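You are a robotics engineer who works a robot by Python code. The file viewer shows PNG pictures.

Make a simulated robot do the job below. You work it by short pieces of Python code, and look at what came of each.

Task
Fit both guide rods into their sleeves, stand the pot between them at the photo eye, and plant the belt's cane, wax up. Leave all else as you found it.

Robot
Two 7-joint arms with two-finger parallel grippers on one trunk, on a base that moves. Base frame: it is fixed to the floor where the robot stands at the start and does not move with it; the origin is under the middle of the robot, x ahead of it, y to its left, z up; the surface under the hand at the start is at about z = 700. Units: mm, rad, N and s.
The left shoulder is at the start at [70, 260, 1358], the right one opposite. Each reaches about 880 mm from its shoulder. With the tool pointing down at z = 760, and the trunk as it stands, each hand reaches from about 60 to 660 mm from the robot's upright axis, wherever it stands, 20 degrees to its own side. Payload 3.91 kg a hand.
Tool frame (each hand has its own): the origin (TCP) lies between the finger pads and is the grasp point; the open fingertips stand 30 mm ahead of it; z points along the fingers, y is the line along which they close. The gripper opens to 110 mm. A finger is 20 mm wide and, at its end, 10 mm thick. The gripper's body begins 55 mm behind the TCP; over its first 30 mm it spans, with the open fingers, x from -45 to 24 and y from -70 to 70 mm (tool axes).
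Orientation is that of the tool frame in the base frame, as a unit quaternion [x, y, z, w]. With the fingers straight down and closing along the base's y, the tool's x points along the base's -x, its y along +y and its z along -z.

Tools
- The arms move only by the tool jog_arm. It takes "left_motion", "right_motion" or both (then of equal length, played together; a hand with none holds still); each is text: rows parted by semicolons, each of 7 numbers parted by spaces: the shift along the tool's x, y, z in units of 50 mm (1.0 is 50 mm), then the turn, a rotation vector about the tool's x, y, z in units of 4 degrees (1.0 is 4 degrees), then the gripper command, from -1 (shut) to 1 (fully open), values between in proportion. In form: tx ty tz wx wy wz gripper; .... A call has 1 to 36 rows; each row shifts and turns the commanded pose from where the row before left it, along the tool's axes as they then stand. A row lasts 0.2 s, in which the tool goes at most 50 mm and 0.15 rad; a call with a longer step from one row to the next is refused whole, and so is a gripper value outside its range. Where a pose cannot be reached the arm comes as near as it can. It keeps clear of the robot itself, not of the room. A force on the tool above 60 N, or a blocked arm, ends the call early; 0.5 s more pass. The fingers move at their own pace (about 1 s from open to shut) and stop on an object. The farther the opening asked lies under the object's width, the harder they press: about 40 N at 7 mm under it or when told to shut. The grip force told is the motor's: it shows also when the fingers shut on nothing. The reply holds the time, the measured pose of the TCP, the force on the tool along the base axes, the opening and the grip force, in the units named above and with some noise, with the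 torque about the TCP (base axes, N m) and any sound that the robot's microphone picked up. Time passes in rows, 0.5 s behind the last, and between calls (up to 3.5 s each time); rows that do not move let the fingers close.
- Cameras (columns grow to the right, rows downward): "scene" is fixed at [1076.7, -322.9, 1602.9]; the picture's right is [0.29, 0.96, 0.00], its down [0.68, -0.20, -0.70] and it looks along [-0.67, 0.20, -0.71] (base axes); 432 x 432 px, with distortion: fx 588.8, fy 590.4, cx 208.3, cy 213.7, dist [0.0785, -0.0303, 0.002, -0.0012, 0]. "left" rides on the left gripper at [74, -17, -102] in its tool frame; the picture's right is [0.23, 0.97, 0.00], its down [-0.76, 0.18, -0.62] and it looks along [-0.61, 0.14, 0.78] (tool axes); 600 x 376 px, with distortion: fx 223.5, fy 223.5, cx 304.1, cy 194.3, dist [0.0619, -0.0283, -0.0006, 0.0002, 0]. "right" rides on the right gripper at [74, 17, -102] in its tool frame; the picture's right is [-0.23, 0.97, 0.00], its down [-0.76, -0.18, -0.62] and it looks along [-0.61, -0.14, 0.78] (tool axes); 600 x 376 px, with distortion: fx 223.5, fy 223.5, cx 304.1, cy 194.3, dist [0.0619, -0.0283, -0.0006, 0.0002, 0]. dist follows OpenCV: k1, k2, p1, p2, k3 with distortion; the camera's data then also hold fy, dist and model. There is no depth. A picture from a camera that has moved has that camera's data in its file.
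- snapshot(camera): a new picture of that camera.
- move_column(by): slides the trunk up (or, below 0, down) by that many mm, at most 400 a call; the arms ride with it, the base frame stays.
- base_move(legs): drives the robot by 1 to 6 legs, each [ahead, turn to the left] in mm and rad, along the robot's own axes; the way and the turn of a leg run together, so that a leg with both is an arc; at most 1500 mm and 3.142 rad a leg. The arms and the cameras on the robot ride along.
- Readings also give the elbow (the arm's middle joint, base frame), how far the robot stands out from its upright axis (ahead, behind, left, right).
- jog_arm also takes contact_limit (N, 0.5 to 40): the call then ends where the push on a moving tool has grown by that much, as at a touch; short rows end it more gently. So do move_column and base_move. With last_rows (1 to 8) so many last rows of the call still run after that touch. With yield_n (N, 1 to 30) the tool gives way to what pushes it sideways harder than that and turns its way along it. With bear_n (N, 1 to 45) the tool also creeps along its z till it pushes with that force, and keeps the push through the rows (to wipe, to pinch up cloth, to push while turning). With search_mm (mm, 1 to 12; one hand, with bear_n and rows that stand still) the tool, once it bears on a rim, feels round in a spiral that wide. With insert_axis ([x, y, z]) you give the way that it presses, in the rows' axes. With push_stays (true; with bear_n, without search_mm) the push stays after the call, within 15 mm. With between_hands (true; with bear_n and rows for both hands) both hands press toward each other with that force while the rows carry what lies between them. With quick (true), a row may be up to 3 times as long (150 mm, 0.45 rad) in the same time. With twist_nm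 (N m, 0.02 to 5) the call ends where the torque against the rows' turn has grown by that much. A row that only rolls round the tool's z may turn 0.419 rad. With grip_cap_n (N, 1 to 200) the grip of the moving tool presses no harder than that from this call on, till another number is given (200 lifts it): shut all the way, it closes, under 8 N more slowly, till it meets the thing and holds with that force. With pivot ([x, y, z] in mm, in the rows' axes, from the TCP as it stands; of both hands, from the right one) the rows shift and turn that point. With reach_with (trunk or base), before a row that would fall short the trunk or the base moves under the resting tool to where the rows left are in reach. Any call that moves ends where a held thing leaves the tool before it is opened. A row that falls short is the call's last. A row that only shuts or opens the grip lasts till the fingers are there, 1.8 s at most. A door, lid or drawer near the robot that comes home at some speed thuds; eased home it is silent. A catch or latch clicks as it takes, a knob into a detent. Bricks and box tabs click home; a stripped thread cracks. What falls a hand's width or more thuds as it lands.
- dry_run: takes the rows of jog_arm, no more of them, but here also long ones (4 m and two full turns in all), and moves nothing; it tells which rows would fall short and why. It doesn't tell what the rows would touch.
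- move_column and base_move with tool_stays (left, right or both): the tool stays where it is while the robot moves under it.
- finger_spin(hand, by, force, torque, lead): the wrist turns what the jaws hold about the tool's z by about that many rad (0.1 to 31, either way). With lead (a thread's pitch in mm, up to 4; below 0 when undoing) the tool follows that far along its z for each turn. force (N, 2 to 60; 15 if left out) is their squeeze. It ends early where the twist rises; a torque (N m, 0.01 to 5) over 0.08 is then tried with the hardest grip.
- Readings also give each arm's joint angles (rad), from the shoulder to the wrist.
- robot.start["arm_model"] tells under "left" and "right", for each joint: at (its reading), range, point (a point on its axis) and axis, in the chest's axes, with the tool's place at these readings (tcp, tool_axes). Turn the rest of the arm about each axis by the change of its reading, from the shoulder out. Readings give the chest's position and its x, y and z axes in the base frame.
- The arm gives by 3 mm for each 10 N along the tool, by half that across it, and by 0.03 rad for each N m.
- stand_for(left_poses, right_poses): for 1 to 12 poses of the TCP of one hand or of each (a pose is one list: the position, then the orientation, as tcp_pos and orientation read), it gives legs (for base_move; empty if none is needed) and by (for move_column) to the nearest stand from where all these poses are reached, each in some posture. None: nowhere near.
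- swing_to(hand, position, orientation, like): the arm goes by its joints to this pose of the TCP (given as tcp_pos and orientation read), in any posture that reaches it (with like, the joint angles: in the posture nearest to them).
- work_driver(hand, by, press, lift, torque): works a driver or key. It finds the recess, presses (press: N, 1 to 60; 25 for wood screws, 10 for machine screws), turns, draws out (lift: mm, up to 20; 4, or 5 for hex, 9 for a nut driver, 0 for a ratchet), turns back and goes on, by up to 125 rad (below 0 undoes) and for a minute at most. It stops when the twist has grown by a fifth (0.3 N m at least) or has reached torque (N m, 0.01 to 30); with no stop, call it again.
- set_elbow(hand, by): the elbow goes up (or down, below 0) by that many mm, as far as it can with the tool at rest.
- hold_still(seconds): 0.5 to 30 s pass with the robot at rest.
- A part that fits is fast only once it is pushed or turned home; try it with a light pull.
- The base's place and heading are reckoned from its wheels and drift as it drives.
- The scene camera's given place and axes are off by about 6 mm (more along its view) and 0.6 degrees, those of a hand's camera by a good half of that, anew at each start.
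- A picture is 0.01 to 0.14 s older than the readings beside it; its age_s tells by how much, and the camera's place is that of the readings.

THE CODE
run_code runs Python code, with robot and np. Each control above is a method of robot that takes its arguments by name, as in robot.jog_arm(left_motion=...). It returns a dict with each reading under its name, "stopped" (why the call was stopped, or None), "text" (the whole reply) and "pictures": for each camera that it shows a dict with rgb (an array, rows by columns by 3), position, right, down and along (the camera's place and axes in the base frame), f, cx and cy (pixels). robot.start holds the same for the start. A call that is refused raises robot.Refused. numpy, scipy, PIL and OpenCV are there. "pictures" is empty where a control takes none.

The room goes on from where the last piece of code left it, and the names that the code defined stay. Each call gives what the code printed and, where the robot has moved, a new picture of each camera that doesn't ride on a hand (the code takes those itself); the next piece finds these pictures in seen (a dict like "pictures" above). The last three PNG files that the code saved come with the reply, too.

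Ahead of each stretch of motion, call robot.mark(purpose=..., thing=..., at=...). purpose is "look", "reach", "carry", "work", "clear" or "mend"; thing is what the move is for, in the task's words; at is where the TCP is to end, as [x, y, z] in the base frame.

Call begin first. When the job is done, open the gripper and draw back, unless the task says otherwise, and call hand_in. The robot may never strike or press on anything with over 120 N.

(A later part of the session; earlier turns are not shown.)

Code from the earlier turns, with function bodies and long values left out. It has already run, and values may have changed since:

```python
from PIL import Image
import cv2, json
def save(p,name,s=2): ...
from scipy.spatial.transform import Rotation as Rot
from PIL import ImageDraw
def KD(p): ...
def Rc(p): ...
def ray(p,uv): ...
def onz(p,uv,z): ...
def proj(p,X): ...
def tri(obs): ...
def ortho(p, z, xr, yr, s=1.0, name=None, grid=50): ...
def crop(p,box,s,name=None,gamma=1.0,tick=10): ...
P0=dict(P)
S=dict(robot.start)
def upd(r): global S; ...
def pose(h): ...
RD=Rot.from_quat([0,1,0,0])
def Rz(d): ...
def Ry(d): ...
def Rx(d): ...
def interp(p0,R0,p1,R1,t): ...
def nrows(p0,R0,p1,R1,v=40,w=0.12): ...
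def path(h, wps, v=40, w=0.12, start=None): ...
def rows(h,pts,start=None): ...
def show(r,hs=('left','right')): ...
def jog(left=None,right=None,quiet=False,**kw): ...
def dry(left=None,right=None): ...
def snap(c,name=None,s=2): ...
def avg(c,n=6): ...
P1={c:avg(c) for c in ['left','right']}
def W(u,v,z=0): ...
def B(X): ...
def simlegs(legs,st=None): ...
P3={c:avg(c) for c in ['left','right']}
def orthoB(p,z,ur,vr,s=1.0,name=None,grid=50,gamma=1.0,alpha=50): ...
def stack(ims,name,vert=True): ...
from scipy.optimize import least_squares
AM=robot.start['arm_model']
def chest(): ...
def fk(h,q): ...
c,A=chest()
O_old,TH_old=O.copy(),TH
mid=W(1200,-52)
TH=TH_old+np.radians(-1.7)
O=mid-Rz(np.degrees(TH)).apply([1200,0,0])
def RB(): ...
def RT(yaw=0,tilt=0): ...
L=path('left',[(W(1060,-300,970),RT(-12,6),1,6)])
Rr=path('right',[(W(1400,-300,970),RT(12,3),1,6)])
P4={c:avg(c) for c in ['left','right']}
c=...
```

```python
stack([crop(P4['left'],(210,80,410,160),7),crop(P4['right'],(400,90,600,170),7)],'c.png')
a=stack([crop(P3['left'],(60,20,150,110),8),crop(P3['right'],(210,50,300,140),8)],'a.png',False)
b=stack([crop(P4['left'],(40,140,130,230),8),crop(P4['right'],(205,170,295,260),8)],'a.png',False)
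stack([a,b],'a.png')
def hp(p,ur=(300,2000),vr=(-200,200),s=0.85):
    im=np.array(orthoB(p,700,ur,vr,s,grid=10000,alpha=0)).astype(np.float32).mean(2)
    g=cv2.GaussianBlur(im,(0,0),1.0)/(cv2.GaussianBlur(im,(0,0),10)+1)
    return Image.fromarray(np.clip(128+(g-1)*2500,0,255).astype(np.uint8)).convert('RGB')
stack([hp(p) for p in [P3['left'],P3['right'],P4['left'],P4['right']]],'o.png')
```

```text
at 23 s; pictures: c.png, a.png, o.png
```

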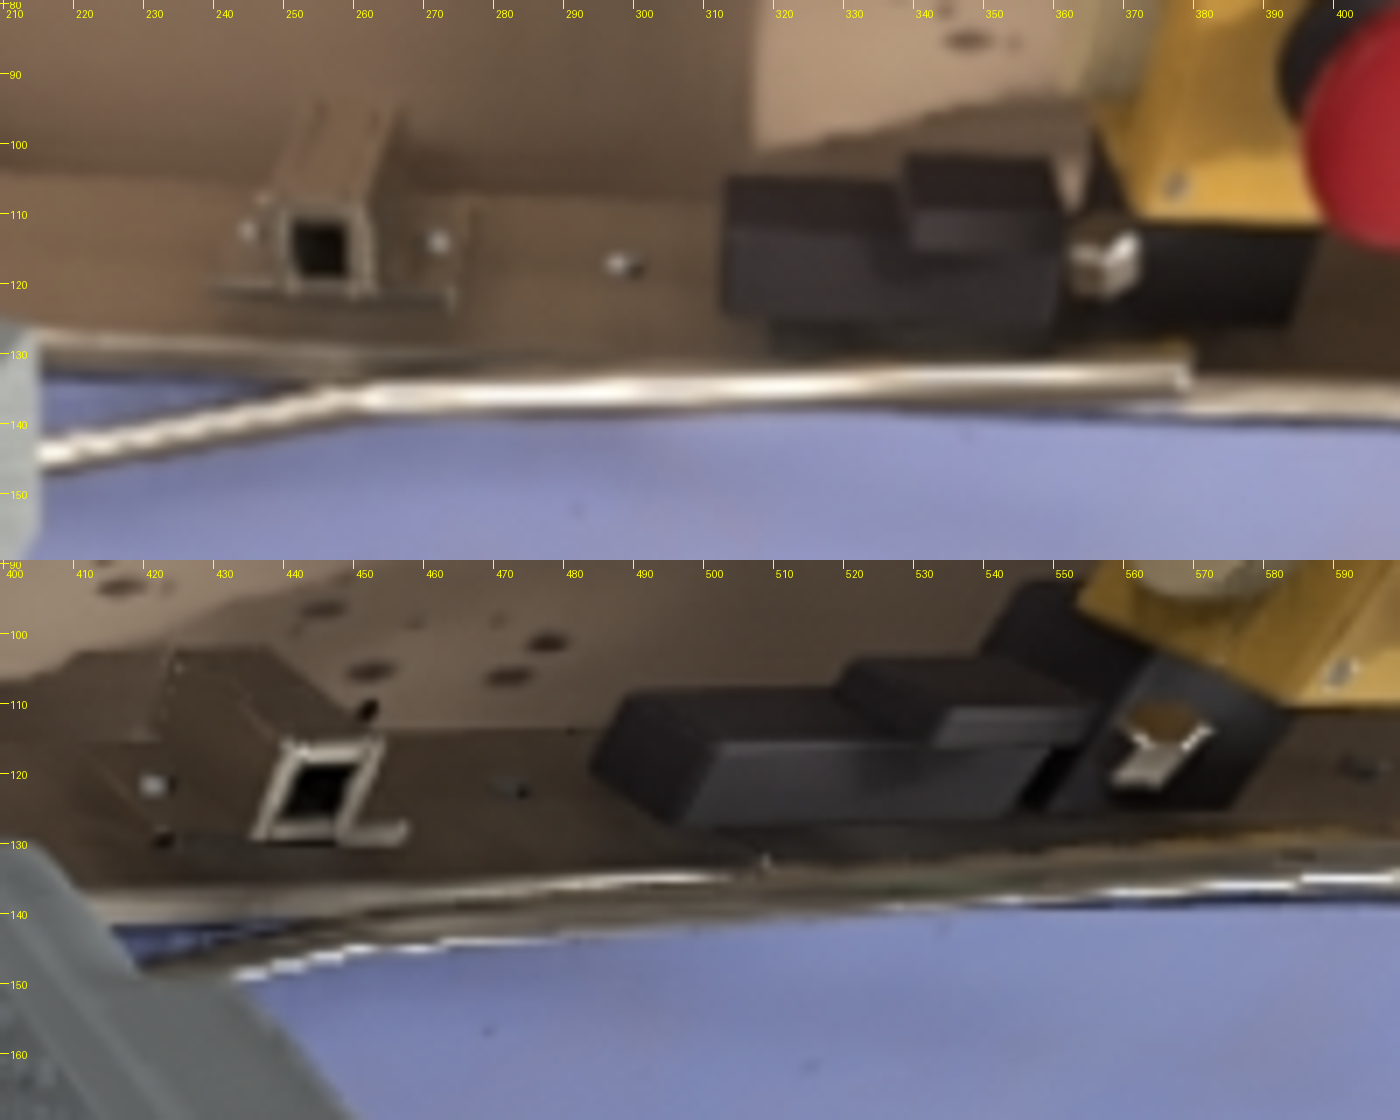

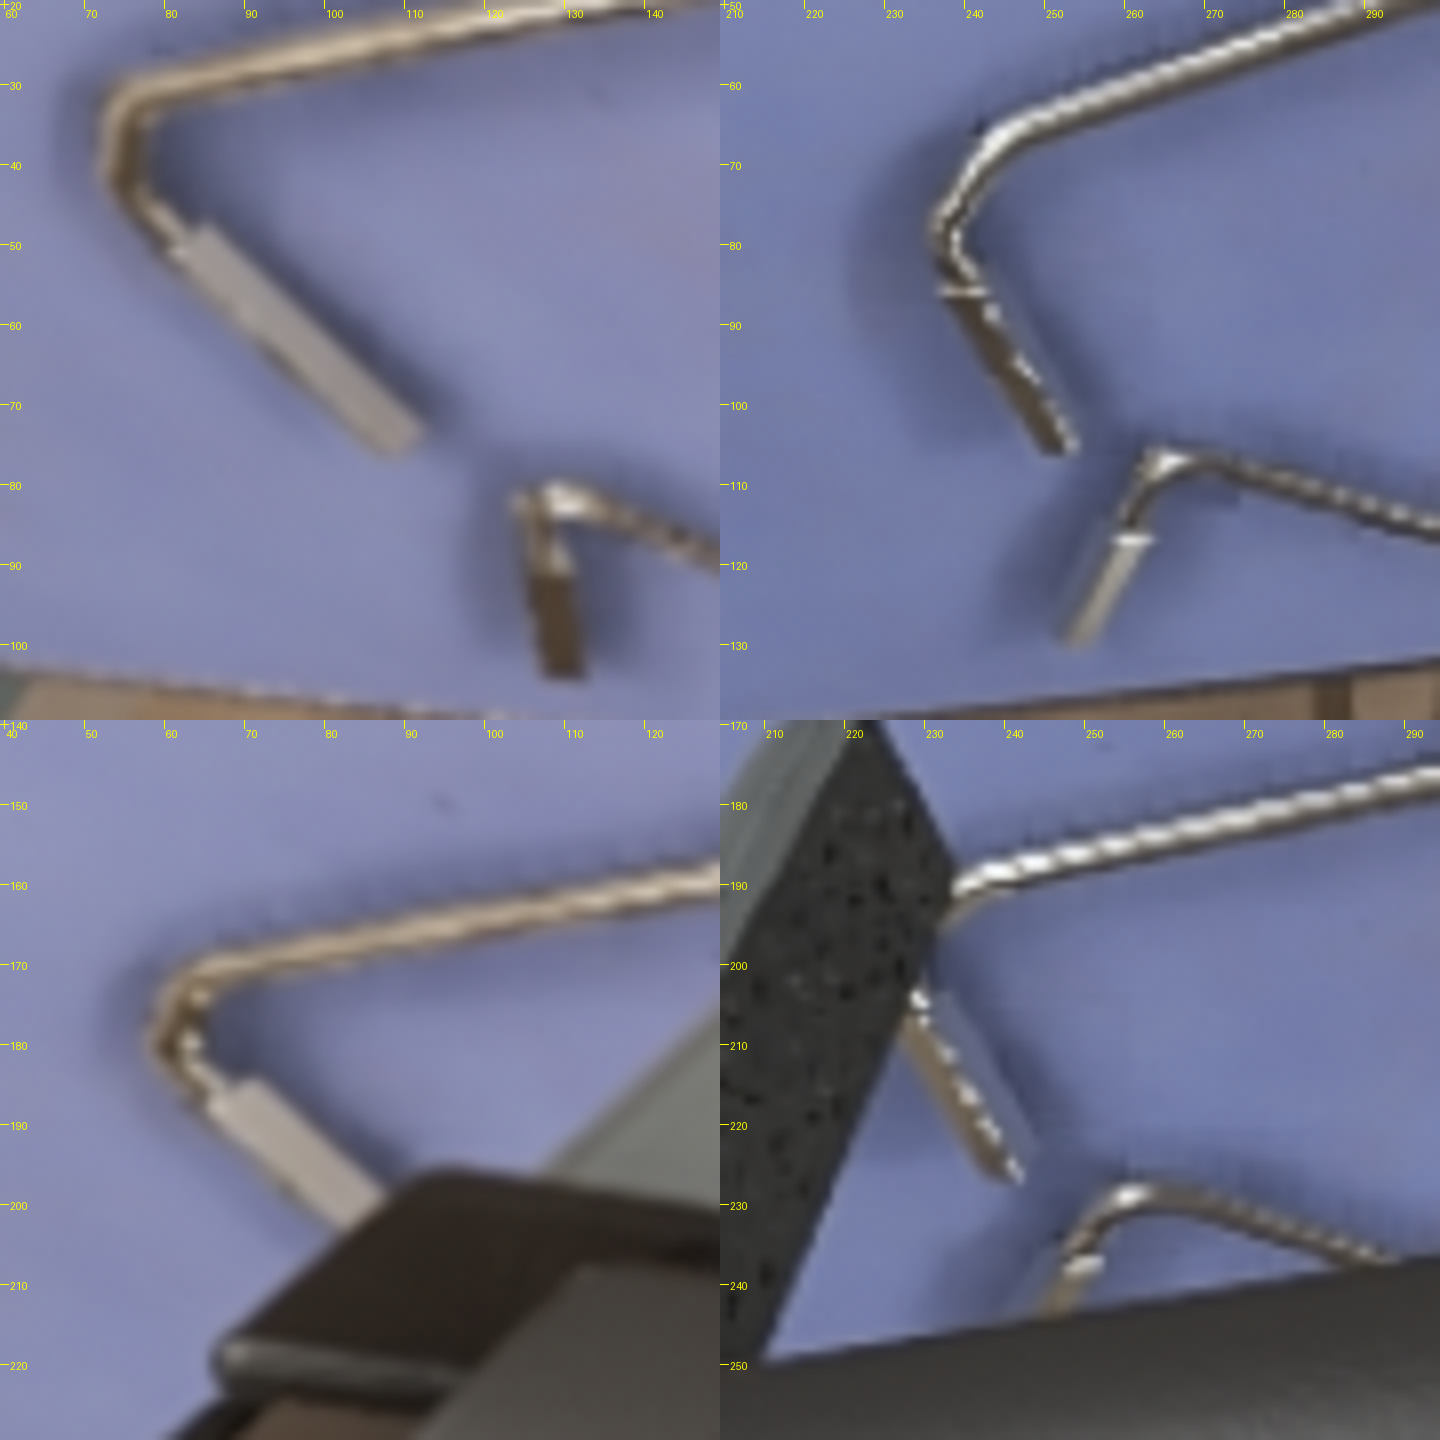

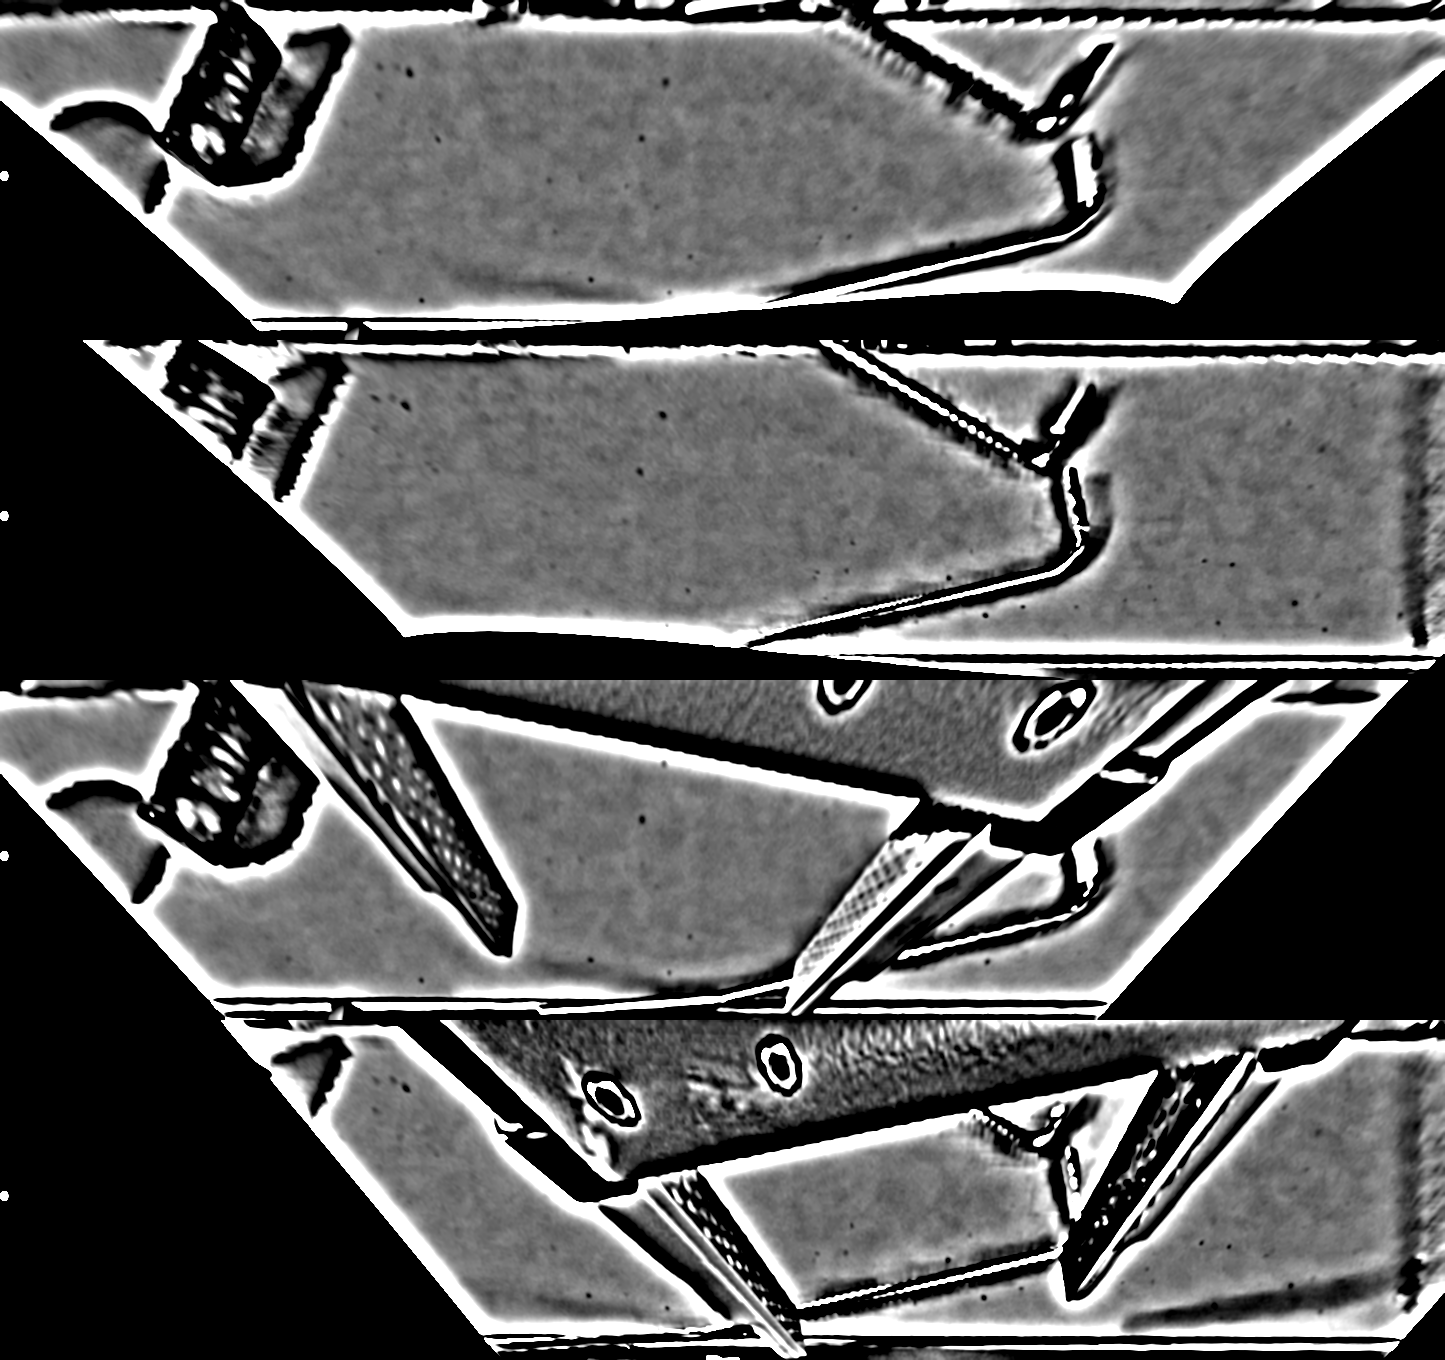

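```python
sp=[(409,72),(665,82),(641,138),(438,139),(549,180),(591,280),(421,300),(690,257),(820,236),(849,237),(856,208),(289,278),(380,67),(669,292)]
sp2=[(985,615),(1023,607),(1204,561),(1232,564),(1294,603),(1218,623),(1325,629),(1321,449),(1288,424)]
LM={i:np.array([300+a/.85-1,200-b/.85+3,700.]) for i,(a,b) in enumerate(sp)}
for j,(a,b) in enumerate(sp2): LM[len(sp)+j]=np.array([300+a/.85+1,200-(b-340)/.85-3,700.])
def dog(p,s1=0.8,s2=2.5):
    g=np.log(p['rgb'].astype(np.float32).mean(2)+5)
    return cv2.GaussianBlur(g,(0,0),s1)-cv2.GaussianBlur(g,(0,0),s2)
def beltmask(p):
    a=p['rgb'].astype(int); m=((a[...,2]-a[...,0])>18).astype(np.uint8)
    return cv2.erode(m,np.ones((9,9),np.uint8))
def findmin(D,uv,r=3):
    u,v=int(round(uv[0])),int(round(uv[1]))
    if u<r+2 or v<r+2 or u>D.shape[1]-r-3 or v>D.shape[0]-r-3: return None
    w=D[v-r:v+r+1,u-r:u+r+1];j,i=np.unravel_index(w.argmin(),w.shape)
    u+=i-r;v+=j-r
    if D[v,u]>D[v-1:v+2,u-1:u+2].min(): return None
    du=.5*(D[v,u-1]-D[v,u+1])/(D[v,u-1]-2*D[v,u]+D[v,u+1]);dv=.5*(D[v-1,u]-D[v+1,u])/(D[v-1,u]-2*D[v,u]+D[v+1,u])
    return np.array([u+du,v+dv]),-D[v,u]
def detect(p,r=3,thr=0.009):
    D=dog(p);M=beltmask(p);o={}
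    for k,X in LM.items():
        if not isinstance(k,int): continue
        uv=proj(p,W(*X))[0]
        if not np.isfinite(uv).all(): continue
        f=findmin(D,uv,r)
        if f is None or f[1]<thr or not M[int(f[0][1]),int(f[0][0])]: continue
        o[k]=f[0]
    return o
VIEWS={}
def addview(name,p,cam,stand,obs=None):
    VIEWS[name]=dict(p=p,cam=cam,stand=stand,obs=obs if obs is not None else detect(p))
for n,Pp in (('3',P3),('4',P4)):
    for c in Pp: addview(n+c[0],Pp[c],c,0)
# floor stains
Dl,Dr=dog(P4['left'],1.5,5),dog(P4['right'],1.5,5)
for i,(a,b) in enumerate([((754,50),(943,86)),((904,68),(1087,91)),((1015,67),(1194,85)),((1096,25),(1274,44)),((1002,88),(1181,105)),((835,205),(1002,226))]):
    fa=findmin(Dl,np.array(a)/2.4-.3);fb=findmin(Dr,np.array(b)/2.4-.3)
    VIEWS['4l']['obs']['f%d'%i]=fa[0];VIEWS['4r']['obs']['f%d'%i]=fb[0]
    X,e=tri([(P4['left'],fa[0]),(P4['right'],fb[0])]);LM['f%d'%i]=B(X);print(B(X),e)
def corr(p,m,st=None,pv=None):
    q=dict(p);R=Rc(p);U,_,Vt=np.linalg.svd(R);R=U@Vt
    if pv is not None: m=m+pv
    pos=p['position']+R@m[:3];R=R@Rot.from_rotvec(m[3:]).as_matrix()
    if st is not None:
        c0=W(1200,0,700);Rs=Rot.from_rotvec([0,0,st[2]]).as_matrix();pos=c0+Rs@(pos-c0)+[st[0],st[1],0];R=Rs@R
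    q['position']=pos;q['right'],q['down'],q['along']=R.T;return q
CAL={'left':np.zeros(6),'right':np.zeros(6)};ST={0:np.zeros(3)};PV={};ZB=700.
def BA(verbose=True):
    global ZB
    names=list(VIEWS);cnt={}
    for v in VIEWS.values():
        for k in v['obs']: cnt[k]=cnt.get(k,0)+1
    ks=[k for k in LM if cnt.get(k,0)>=2];sts=sorted({v['stand'] for v in VIEWS.values()}-{0})
    x0=np.concatenate([CAL['left'],CAL['right'],[ZB]]+[ST.get(s,np.zeros(3)) for s in sts]+[PV.get(n,np.zeros(6)) for n in names]+[LM[k] for k in ks])
    Rb=RB().as_matrix()
    def un(x):
        cal={'left':x[:6],'right':x[6:12]};zb=x[12];i=13;st={0:np.zeros(3)}
        for s in sts: st[s]=x[i:i+3];i+=3
        pv={}
        for n in names: pv[n]=x[i:i+6];i+=6
        lm={}
        for k in ks: lm[k]=x[i:i+3];i+=3
        return cal,zb,st,pv,lm
    def res(x,rep=False):
        cal,zb,st,pv,lm=un(x);r=[]
        for c in cal: r+= [cal[c][:3]/2.5,cal[c][3:]/0.005]
        r.append([(zb-700)/3])
        for k in ks:
            if isinstance(k,int): r.append([(lm[k][2]-zb)/0.1])
            elif k[0]=='f': r.append([lm[k][2]/1.0])
        for n in names:
            v=VIEWS[n];r+=[pv[n][:3]/0.3,pv[n][3:]/0.001]
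            kk=[k for k in v['obs'] if k in lm]
            if not kk: continue
            q=corr(v['p'],cal[v['cam']],st[v['stand']],pv[n])
            e=np.nan_to_num(proj(q,O+np.array([lm[k] for k in kk])@Rb.T)-np.array([v['obs'][k] for k in kk]))
            if rep: print(n,len(kk),'rms %.2f'%np.sqrt((e**2).mean()),[(k,round(float(a),1)) for k,a in zip(kk,np.linalg.norm(e,axis=1)) if a>0.8])
            e=e.ravel()/0.25; r.append(np.sign(e)*np.sqrt(4*np.log1p(e*e/4)))
        return np.concatenate(r)
    s=least_squares(res,x0,x_scale='jac',max_nfev=40)
    cal,ZB,st,pv,lm=un(s.x);CAL.update(cal);ST.update(st);PV.update(pv);LM.update(lm)
    if verbose:
        res(s.x,True);sd=np.sqrt(np.diag(np.linalg.pinv(s.jac.T@s.jac)))
        for i,c in enumerate(cal): print(c,cal[c][:3],np.degrees(cal[c][3:]),'sd',sd[6*i:6*i+3],np.degrees(sd[6*i+3:6*i+6]))
        print('zb',ZB,sd[12],{k:(v[:2],round(np.degrees(v[2]),2)) for k,v in ST.items()})
def V(n):
    v=VIEWS[n];return corr(v['p'],CAL[v['cam']],ST[v['stand']],PV.get(n))
BA()
```

```text
[1048.03 -251.7    16.21] [4.1, 4.1]
[ 817.9  -235.12   13.56] [4.2, 4.2]
[ 649.75 -238.57   15.32] [3.8, 3.8]
[ 552.42 -290.17   16.03] [3.7, 3.7]
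[ 658.92 -212.46   14.3 ] [3.7, 3.7]
[889.91 -35.96  13.21] [3.7, 3.7]
3l 15 rms 0.17 []
3r 19 rms 0.11 []
4l 13 rms 0.07 []
4r 21 rms 0.07 []
left [1.23 0.94 1.15] [-0.05  0.01  0.15] sd [1.91 1.16 1.14] [0.14 0.1  0.1 ]
right [-1.35 -1.82 -4.01] [ 0.11 -0.07  0.05] sd [1.86 1.2  1.1 ] [0.13 0.1  0.11]
zb 699.3751201140583 1.3688308714604085 {0: (array([0., 0.]), np.float64(0.0))}
at 23 s; pictures: none, as the robot has not moved
```

```python
def T(name,**o):
    X,e=tri([(V(k[1:]),uv) for k,uv in o.items()]);print(name,B(X),e);return B(X)
A0=T('A tip',v3l=(109.5,74.5),v3r=(252.5,105),v4r=(241.5,225.5))
A1=T('A pegtop',v3l=(83,50),v3r=(239.8,86),v4l=(68.5,186.5))
A2=T('A bend1',v3l=(75,43),v3r=(237.5,78.5),v4l=(61,181))
A3=T('A bend2',v3l=(75,32),v3r=(244.3,67),v4l=(63.5,171.5),v4r=(235,190.5))
A4=T('A bend3',v4l=(260,136),v4r=(449,143))
B0=T('B tip',v3l=(130,103),v3r=(253.5,129.5))
B1=T('B pegtop',v3l=(128.3,90),v3r=(260.5,117),v4r=(249.5,237.5))
B2=T('B bend',v3l=(127,81.5),v3r=(265,106.3),v4r=(255,228))
B3=T('B bend3',v3l=(250.5,132.3),v3r=(355,132.3))
B4=T('B end',v3l=(292.5,132.5),v3r=(380,126))
SN=T('near sleeve',v4l=(255.2,115),v4r=(444.8,122.3))
SF=T('far sleeve',v3l=(227,129.5),v3r=(331.5,130.7))
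T('refl bl',v3l=(358,147.5),v3r=(459,121));T('refl br',v3l=(376,149),v3r=(476,120));T('refl tl',v3l=(358,161.5),v3r=(465,133.5));T('refl tr',v3l=(376,163),v3r=(481,132))
T('dark plate top',v3l=(277.5,163),v3r=(357,160.5))
T('foot R',v4l=(88,39),v4r=(172,66));T('foot L',v4l=(513,54),v4r=(579,56))
T('rail',v4l=(50,53),v4r=(152,79))
T('estop screw',v4l=(377.5,106),v4r=(591,105.5))
for a,b in [(A0,A1),(A1,A2),(A2,A3),(A3,A4),(B0,B1),(B1,B2),(B2,B3),(B3,B4)]: print(np.linalg.norm(b-a),(b-a)/np.linalg.norm(b-a))
stack([crop(P4['left'],(440,80,560,160),8,gamma=.7),crop(P3['left'],(480,0,600,40),8,gamma=.7)],'c.png')
```

```text
A tip [1554.78   24.34  712.17] [1.2, 0.9, 0.9]
A pegtop [1571.61  -35.08  705.62] [0.7, 2.0, 1.4]
A bend1 [1569.76  -56.21  709.41] [0.4, 0.5, 0.3]
A bend2 [1545.93  -82.35  708.96] [0.4, 0.8, 0.3, 0.2]
A bend3 [1141.32 -178.26  707.19] [0.7, 0.7]
B tip [1578.27  125.8   710.26] [0.2, 0.2]
B pegtop [1544.54   73.84  710.36] [1.1, 1.0, 0.3]
B bend [1524.41   40.04  709.07] [2.1, 1.6, 0.7]
B bend3 [1243.01  204.64  707.56] [0.1, 0.1]
B end [1117.98  282.55  635.84] [0.5, 0.5]
near sleeve [1149.71 -206.68  685.71] [0.1, 0.1]
far sleeve [1322.58  203.64  699.06] [7.3, 7.3]
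refl bl [892.05 203.62 718.54] [2.1, 2.1]
refl br [835.15 204.64 719.5 ] [0.2, 0.2]
refl tl [889.75 204.83 768.95] [1.5, 1.5]
refl tr [832.56 210.58 765.7 ] [0.3, 0.3]
dark plate top [1184.86  453.69  679.33] [1.0, 1.0]
foot R [1935.62 -168.35    2.9 ] [0.1, 0.1]
foot L [ 255.26 -161.48   -0.61] [1.4, 1.4]
rail [1907.28 -174.23  223.32] [1.0, 1.0]
estop screw [ 952.6  -241.9   717.85] [0.0, 0.0]
62.11163945428493 [ 0.27 -0.96 -0.11]
21.54040960386378 [-0.09 -0.98  0.18]
35.377146324373136 [-0.67 -0.74 -0.01]
415.82439022845426 [-0.97 -0.23 -0.  ]
61.94925595978056 [-0.54 -0.84  0.  ]
39.356141315176025 [-0.51 -0.86 -0.03]
326.0056741266279 [-0.86  0.5  -0.  ]
163.84734277800342 [-0.76  0.48 -0.44]
at 23 s; pictures: c.png
```

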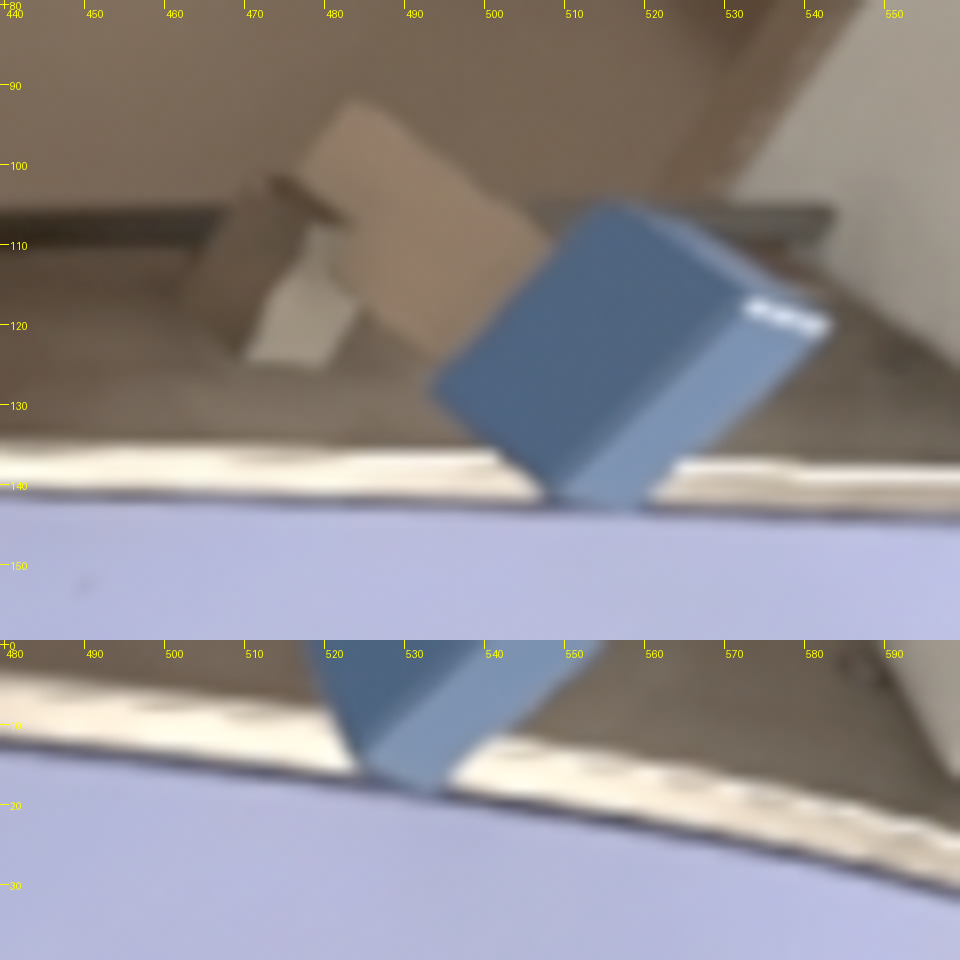

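```python
# register the start views to the present belt frame
Psc=avg('scene',8)
def stand_from(Oa,THa):
    # transform taking (Oa,THa) belt frame onto (O,TH)
    c0=W(1200,0,700);d=TH-THa;Rs=Rot.from_rotvec([0,0,d]);t=O-c0-Rs.apply(Oa-c0);return np.array([t[0],t[1],d])
ST[1]=stand_from(O_old,TH_old)
q=corr(P1['left'],CAL['left'],ST[1]);print(B(onz(q,(280,123),699.4)),LM[0])
q=corr(P1['right'],CAL['right'],ST[1]);print(B(onz(q,(388,115.3),699.4)))
d=W(*LM[0])-onz(q,(388,115.3),699.4);ST[1][:2]+=d[:2]
for c in P1: addview('1'+c[0],P1[c],c,1,detect(corr(P1[c],CAL[c],ST[1]),r=2))
BA()
for c in ['left','right']: addview('0'+c[0],P0[c],c,1,{})
SC=corr(Psc,np.zeros(6),ST[1])
crop(Psc,(170,235,280,345),8,'a.png',gamma=.7)
stack([crop(P0['left'],(0,0,220,140),4,gamma=.6,tick=20),crop(P0['right'],(450,0,600,180),4,gamma=.6,tick=20)],'b.png',False)
a=stack([crop(P1['left'],(200,25,310,110),6.5,gamma=.7),crop(P1['right'],(350,25,460,110),6.5,gamma=.7)],'c.png',False)
b=stack([crop(P3['left'],(445,85,555,170),6.5,gamma=.7),crop(P4['left'],(455,190,565,275),6.5,gamma=.7)],'c.png',False)
stack([a,b],'c.png')
```

```text
[751.64 108.6  699.4 ] [778.84 117.34 699.38]
[748.3  104.54 699.4 ]
3l 15 rms 0.18 [(3, 0.8)]
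3r 19 rms 0.10 []
4l 13 rms 0.07 []
4r 21 rms 0.08 []
1l 3 rms 0.13 []
1r 7 rms 0.20 []
left [1.73 0.99 1.6 ] [-0.14 -0.02  0.08] sd [1.89 1.13 1.11] [0.09 0.1  0.09]
right [-0.87 -1.3  -4.22] [-0.03 -0.07  0.01] sd [1.83 1.16 1.08] [0.08 0.1  0.09]
zb 699.9148948344998 1.2266428578496353 {0: (array([0., 0.]), np.float64(0.0)), 1: (array([ 18.41, -43.41]), np.float64(-1.43))}
at 23 s; pictures: a.png, b.png, c.png
```

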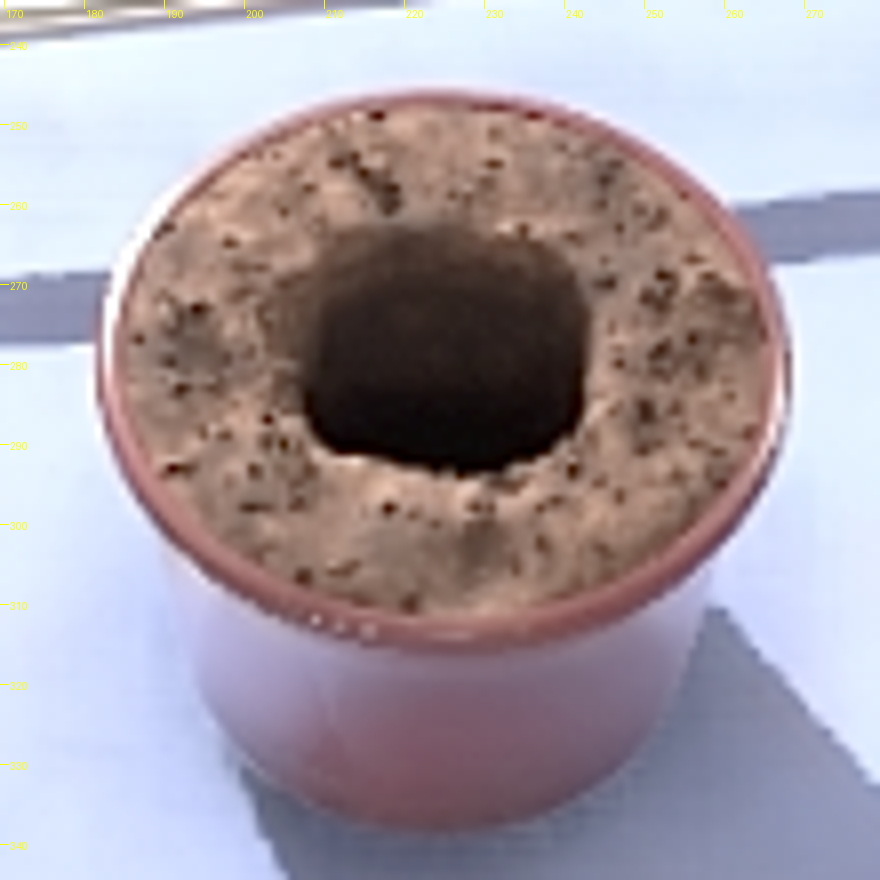

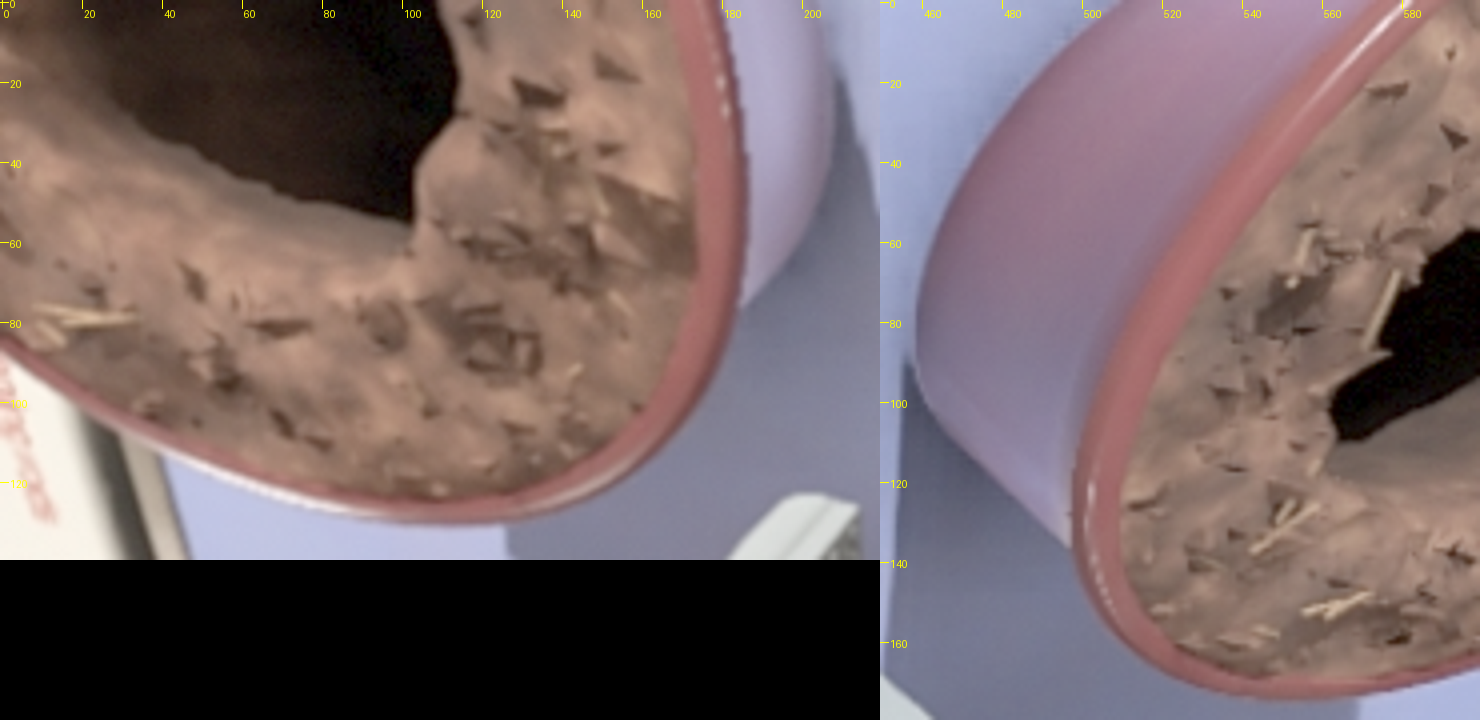

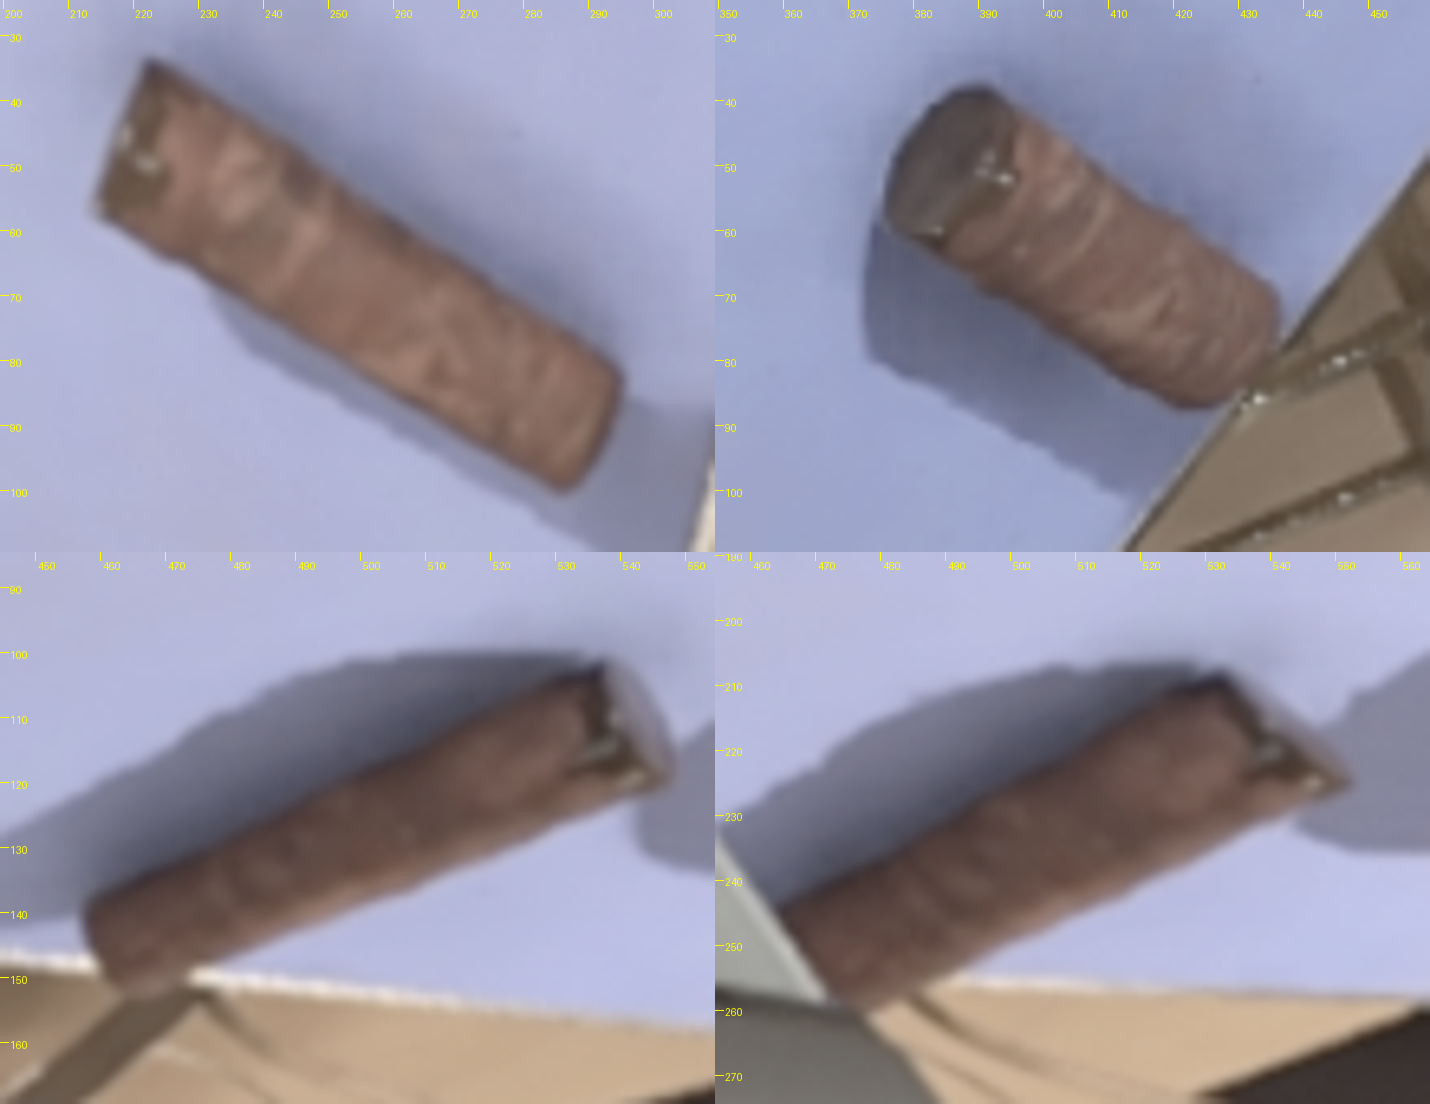

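```python
rim={'0l':[(180,3),(186.5,50),(181,85),(160,116),(110,130.5),(60,120),(20,100)],'0r':[(571,3),(529,50),(503,95),(497.5,125),(510,160),(555,174)],'sc':[(181.3,279),(268.3,281),(224,245.5),(224,315.8),(192.5,256.5),(256,256),(192,303),(257,304)]}
bot={'0l':[(207,10),(208,30),(200,58)],'0r':[(502,2),(475,35),(461,65),(458.5,82)],'sc':[(225,338.3),(205,332.5),(245,331.5)]}
def gv(n): return SC if n=='sc' else V(n)
def fitc(pts,z0,fixz=False):
    def f(x): return [np.linalg.norm(B(onz(gv(n),uv,z0 if fixz else x[3]))[:2]-x[:2])-x[2] for n in pts for uv in pts[n]]
    s=least_squares(f,[240,-65,70,z0]);print(s.x,s.fun);return s.x
fitc({k:rim[k] for k in ['0l','0r']},810);fitc(rim,810);fitc({'sc':rim['sc']},805,True)
fitc({k:bot[k] for k in ['0l','0r']},701,True);fitc(bot,701,True)
print('hole',[B(onz(SC,uv,800)) for uv in [(207.5,281),(243,279),(226,293),(224,264)]])
T('wax',v1l=(219,46),v1r=(383.5,48.5),v3l=(543,110.5),v4l=(542,216.5))
T('butt',v1l=(290,91),v1r=(428,77),v3l=(464,145))
print(np.linalg.norm(onz(V('1l'),(222.5,33.5),724)-onz(V('1l'),(214,57.5),724)))
T('eye front top',v4l=(509,141.5),v3l=(524,16));T('eye front top2',v4l=(519,143),v3l=(533,19))
for z in [755,765,775]: print([B(onz(V('4l'),uv,z)) for uv in [(509,141.5),(519,143),(533,117),(543,119.5)]])
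print([B(onz(V('1r'),uv,765)) for uv in [(276,126),(290,127)]])
A5=T('A end',v4l=(378.5,133),v1r=(283.5,163))
print(np.linalg.norm(A5-A4),(A5-A4)/np.linalg.norm(A5-A4))
```

```text
[248.1  -59.28  75.98 796.8 ] [ 0.15  0.22 -0.18 -0.31 -0.14 -0.09 -0.31 -0.82  0.5   1.04 -0.43 -0.77  1.13]
[246.27 -59.65  76.22 798.51] [ 0.33  0.88  0.82  0.87  0.71  0.09 -0.79 -1.24  0.8   1.86  0.67  0.35  1.44 -1.01 -1.7   0.05 -0.54 -0.3   0.2  -1.11 -2.37]
[250.48 -60.75  74.78 805.  ] [-0.45 -0.53  0.12  1.05 -0.19  0.73  0.04 -0.78]
[246.44 -58.31  58.04 701.  ] [-0.44 -0.11  0.46  0.75 -0.6  -0.17  0.12]
[244.74 -58.32  57.65 701.  ] [-0.48  0.27  1.59 -0.15 -0.82  0.35  1.11 -0.41  0.02 -1.48]
hole [array([247.79, -90.2 , 800.  ]), array([251.88, -29.12, 800.  ]), array([277.15, -62.78, 800.  ]), array([214.62, -56.32, 800.  ])]
wax [548.26 -14.21 725.7 ] [2.5, 3.0, 1.1, 1.1]
butt [615.11 134.97 726.22] [1.8, 1.1, 1.0]
62.8739897727884
eye front top [ 765.11 -210.19  761.01] [0.6, 0.6]
eye front top2 [ 754.01 -210.57  765.38] [0.8, 0.8]
[array([ 759.51, -207.45,  755.  ]), array([ 743.7 , -205.41,  755.  ]), array([ 751.98, -245.64,  755.  ]), array([ 736.12, -242.57,  755.  ])]
[array([ 769.26, -213.22,  765.  ]), array([ 753.96, -211.24,  765.  ]), array([ 761.97, -250.15,  765.  ]), array([ 746.63, -247.19,  765.  ])]
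[array([ 779.01, -218.98,  775.  ]), array([ 764.22, -217.07,  775.  ]), array([ 771.96, -254.67,  775.  ]), array([ 757.14, -251.8 ,  775.  ])]
[array([ 745.5, -249.2,  765. ]), array([ 749.78, -209.91,  765.  ])]
A end [ 954.07 -219.56  760.6 ] [0.1, 0.1]
199.05478793538333 [-0.94 -0.21  0.27]
at 23 s; pictures: none, as the robot has not moved
```

```python
def shoulderB(h,uR,vR,zc): return np.array([uR+(-260 if h=='left' else 260),vR+70,zc])
def RTB(yaw=0,tilt=0): return Rz(90+yaw)*Ry(-tilt)*RD
def ik(h,pB,RBt,st,q0,wq=0.0):
    # st=(uR,vR,zc,heading deg in belt frame)
    Rh=Rz(st[3]);p=Rh.inv().apply(np.array(pB,float)-np.array(st[:3]));Rt=(Rh.inv()*RBt).as_matrix()
    lo,hi=np.array(AM[h]['range']).T
    def f(q):
        a,R,_=fk(h,q);return np.concatenate([a-p,300*Rot.from_matrix(Rt.T@R).as_rotvec(),wq*(q-q0)])
    s=least_squares(f,np.clip(q0,lo+.06,hi-.06),bounds=(lo+.05,hi-.05),max_nfev=60)
    pts=Rh.apply(fk(h,s.x)[2])+np.array(st[:3])
    return s.x,np.linalg.norm(s.fun[:6]),pts
KEY=[('right','pickB',(1390,118,731),RTB(60)),('right','pickA',(1311,-138,731),RTB(103)),('right','setA',(1033,102,731),RTB(114)),('right','pressN',(1150,-207,765),RTB(60)),('right','pressF',(1322,200,765),RTB(0,20)),
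('left','fitB',(957,-113,745),RTB(-116)),('left','pickA',(1033,102,731),RTB(-66)),('left','fitA',(1077,122,755),RTB(-71)),('left','pot',(300,-59,790),RTB(0)),('left','pot2',(864,0,790),RTB(0))]
for h,n,p,R in KEY:
    w=np.array(p)-R.apply([0,0,190])
    print(h,n,[ (uR,zc,int(np.linalg.norm(w-shoulderB(h,uR,-500,zc)))) for uR in (1000,1060,1110) for zc in (1100,1180)])
rng=np.random.default_rng(0)
lo,hi=np.array(AM['left']['range']).T
best=max((np.linalg.norm(fk('left',q)[2][5]-fk('left',q)[2][1]),tuple(np.round(q,2))) for q in rng.uniform(lo,hi,(3000,7)));print(best)
T('crate corner',v3l=(241,131),v3r=(325,131))
T('crate top corner',v3l=(222,162),v3r=(315,178))
```

```text
right pickB [(1000, 1100, 590), (1000, 1180, 619), (1060, 1100, 580), (1060, 1180, 610), (1110, 1100, 576), (1110, 1180, 606)]
right pickA [(1000, 1100, 346), (1000, 1180, 393), (1060, 1100, 342), (1060, 1180, 390), (1110, 1100, 347), (1110, 1180, 394)]
right setA [(1000, 1100, 605), (1000, 1180, 633), (1060, 1100, 630), (1060, 1180, 657), (1110, 1100, 654), (1110, 1180, 680)]
right pressN [(1000, 1100, 287), (1000, 1180, 335), (1060, 1100, 315), (1060, 1180, 359), (1110, 1100, 345), (1110, 1180, 385)]
right pressF [(1000, 1100, 589), (1000, 1180, 615), (1060, 1100, 586), (1060, 1180, 612), (1110, 1100, 588), (1110, 1180, 614)]
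left fitB [(1000, 1100, 418), (1000, 1180, 455), (1060, 1100, 390), (1060, 1180, 430), (1110, 1100, 373), (1110, 1180, 414)]
left pickA [(1000, 1100, 633), (1000, 1180, 660), (1060, 1100, 607), (1060, 1180, 635), (1110, 1100, 590), (1110, 1180, 619)]
left fitA [(1000, 1100, 665), (1000, 1180, 688), (1060, 1100, 636), (1060, 1180, 660), (1110, 1100, 616), (1110, 1180, 641)]
left pot [(1000, 1100, 587), (1000, 1180, 609), (1060, 1100, 634), (1060, 1180, 653), (1110, 1100, 674), (1110, 1180, 692)]
left pot2 [(1000, 1100, 463), (1000, 1180, 490), (1060, 1100, 450), (1060, 1180, 478), (1110, 1100, 446), (1110, 1180, 474)]
(np.float64(690.7540318771414), (np.float64(0.61), np.float64(0.42), np.float64(0.09), np.float64(0.18), np.float64(-0.02), np.float64(0.04), np.float64(1.52)))
crate corner [1325.98  323.39  614.37] [11.6, 11.6]
crate top corner [1389.33  390.84  756.63] [17.7, 17.7]
at 23 s; pictures: none, as the robot has not moved
```

```python
robot.mark(purpose='reach',thing='guide rods',at=list(W(1350,-100,970)))
r=upd(robot.set_elbow(hand='left',by=230)); show(r,['left'])
print(B(S['left_elbow']),S['stands out'])
x,y,h=S['robot x, y, heading'];print(B([x,y,0]),np.degrees(h-TH))
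for legs in ([[150,0.33],[150,-0.32]],[[120,0.42],[120,-0.41]]): simlegs(legs)
```

```text
t 23.5 stopped: None
left pos [1259.8, -515.2, 969.2] q [-0.559, 0.828, 0.028, 0.043] F [-0.7, -0.1, -0.1] T [-0.03, 0.05, -0.01] gap 110.0 gf 0.1 elbow [1093.9, -783.8, 1062.2] j [0.548, -0.225, -0.253, 1.405, -0.208, -1.894, 0.33]
base [1205.0, -1097.5, 1.384] chest [1206.3, -1094.5, 1358.1]
  > left hand out of reach, approached as far as the arm can: row 1
[ 944.04 -594.73 1062.2 ] [634.0, 284.0, 328.0, 510.0]
[1108.93 -883.79    0.  ] 89.49735884610593
[1085.7  -736.29] 108.4
[1061.72 -588.87] 90.1
[1085.13 -767.08] 113.6
[1060.73 -650.44] 90.1
at 24 s; pictures: scene
```

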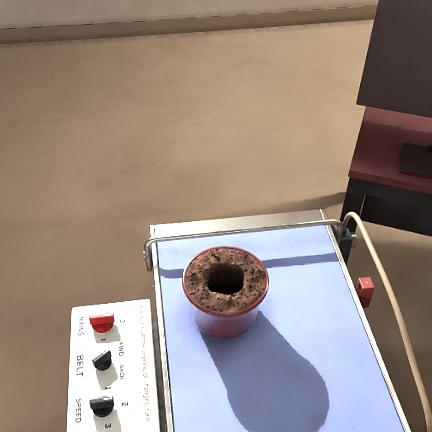

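```python
for z in (0,100,200,300): print(z,[round(float(np.linalg.norm(onz(Psc,uv,z)[:2]-[-38.5,41.1])),0) for uv in [(126,265),(133,238),(160,211),(200,199),(131,292)]])
r=upd(robot.base_move(legs=[[125,0.42],[125,-0.41]])); show(r)
x,y,h=S['robot x, y, heading'];print(B([x,y,0]),np.degrees(h-TH))
P5={c:avg(c) for c in ['left','right']}
for c in P5: save(P5[c],c+'.png',2.4)
```

```text
0 [350.0, 410.0, 465.0, 482.0, 290.0]
100 [306.0, 341.0, 373.0, 380.0, 276.0]
200 [282.0, 286.0, 287.0, 278.0, 283.0]
300 [282.0, 253.0, 213.0, 178.0, 309.0]
t 27.1 stopped: None
left pos [1250.9, -265.6, 970.0] q [-0.559, 0.827, 0.031, 0.044] F [0.0, -0.5, 0.1] T [0.0, 0.01, 0.01] gap 110.0 gf 0.1 elbow [1085.9, -532.7, 1060.6] j [0.55, -0.223, -0.26, 1.403, -0.206, -1.892, 0.333]
right pos [1585.9, -323.4, 971.2] q [0.718, -0.695, -0.018, -0.019] F [0.4, 0.2, -0.2] T [-0.04, -0.04, 0.0] gap 109.9 gf 0.1 elbow [1700.7, -531.1, 1302.7] j [1.421, 0.557, -1.745, 1.36, -1.251, -0.101, 2.155]
base [1200.3, -844.1, 1.385] chest [1199.6, -847.0, 1357.6]
[1059.44 -635.23    0.  ] 89.55465462561902
at 27 s; pictures: scene, left.png, right.png
```

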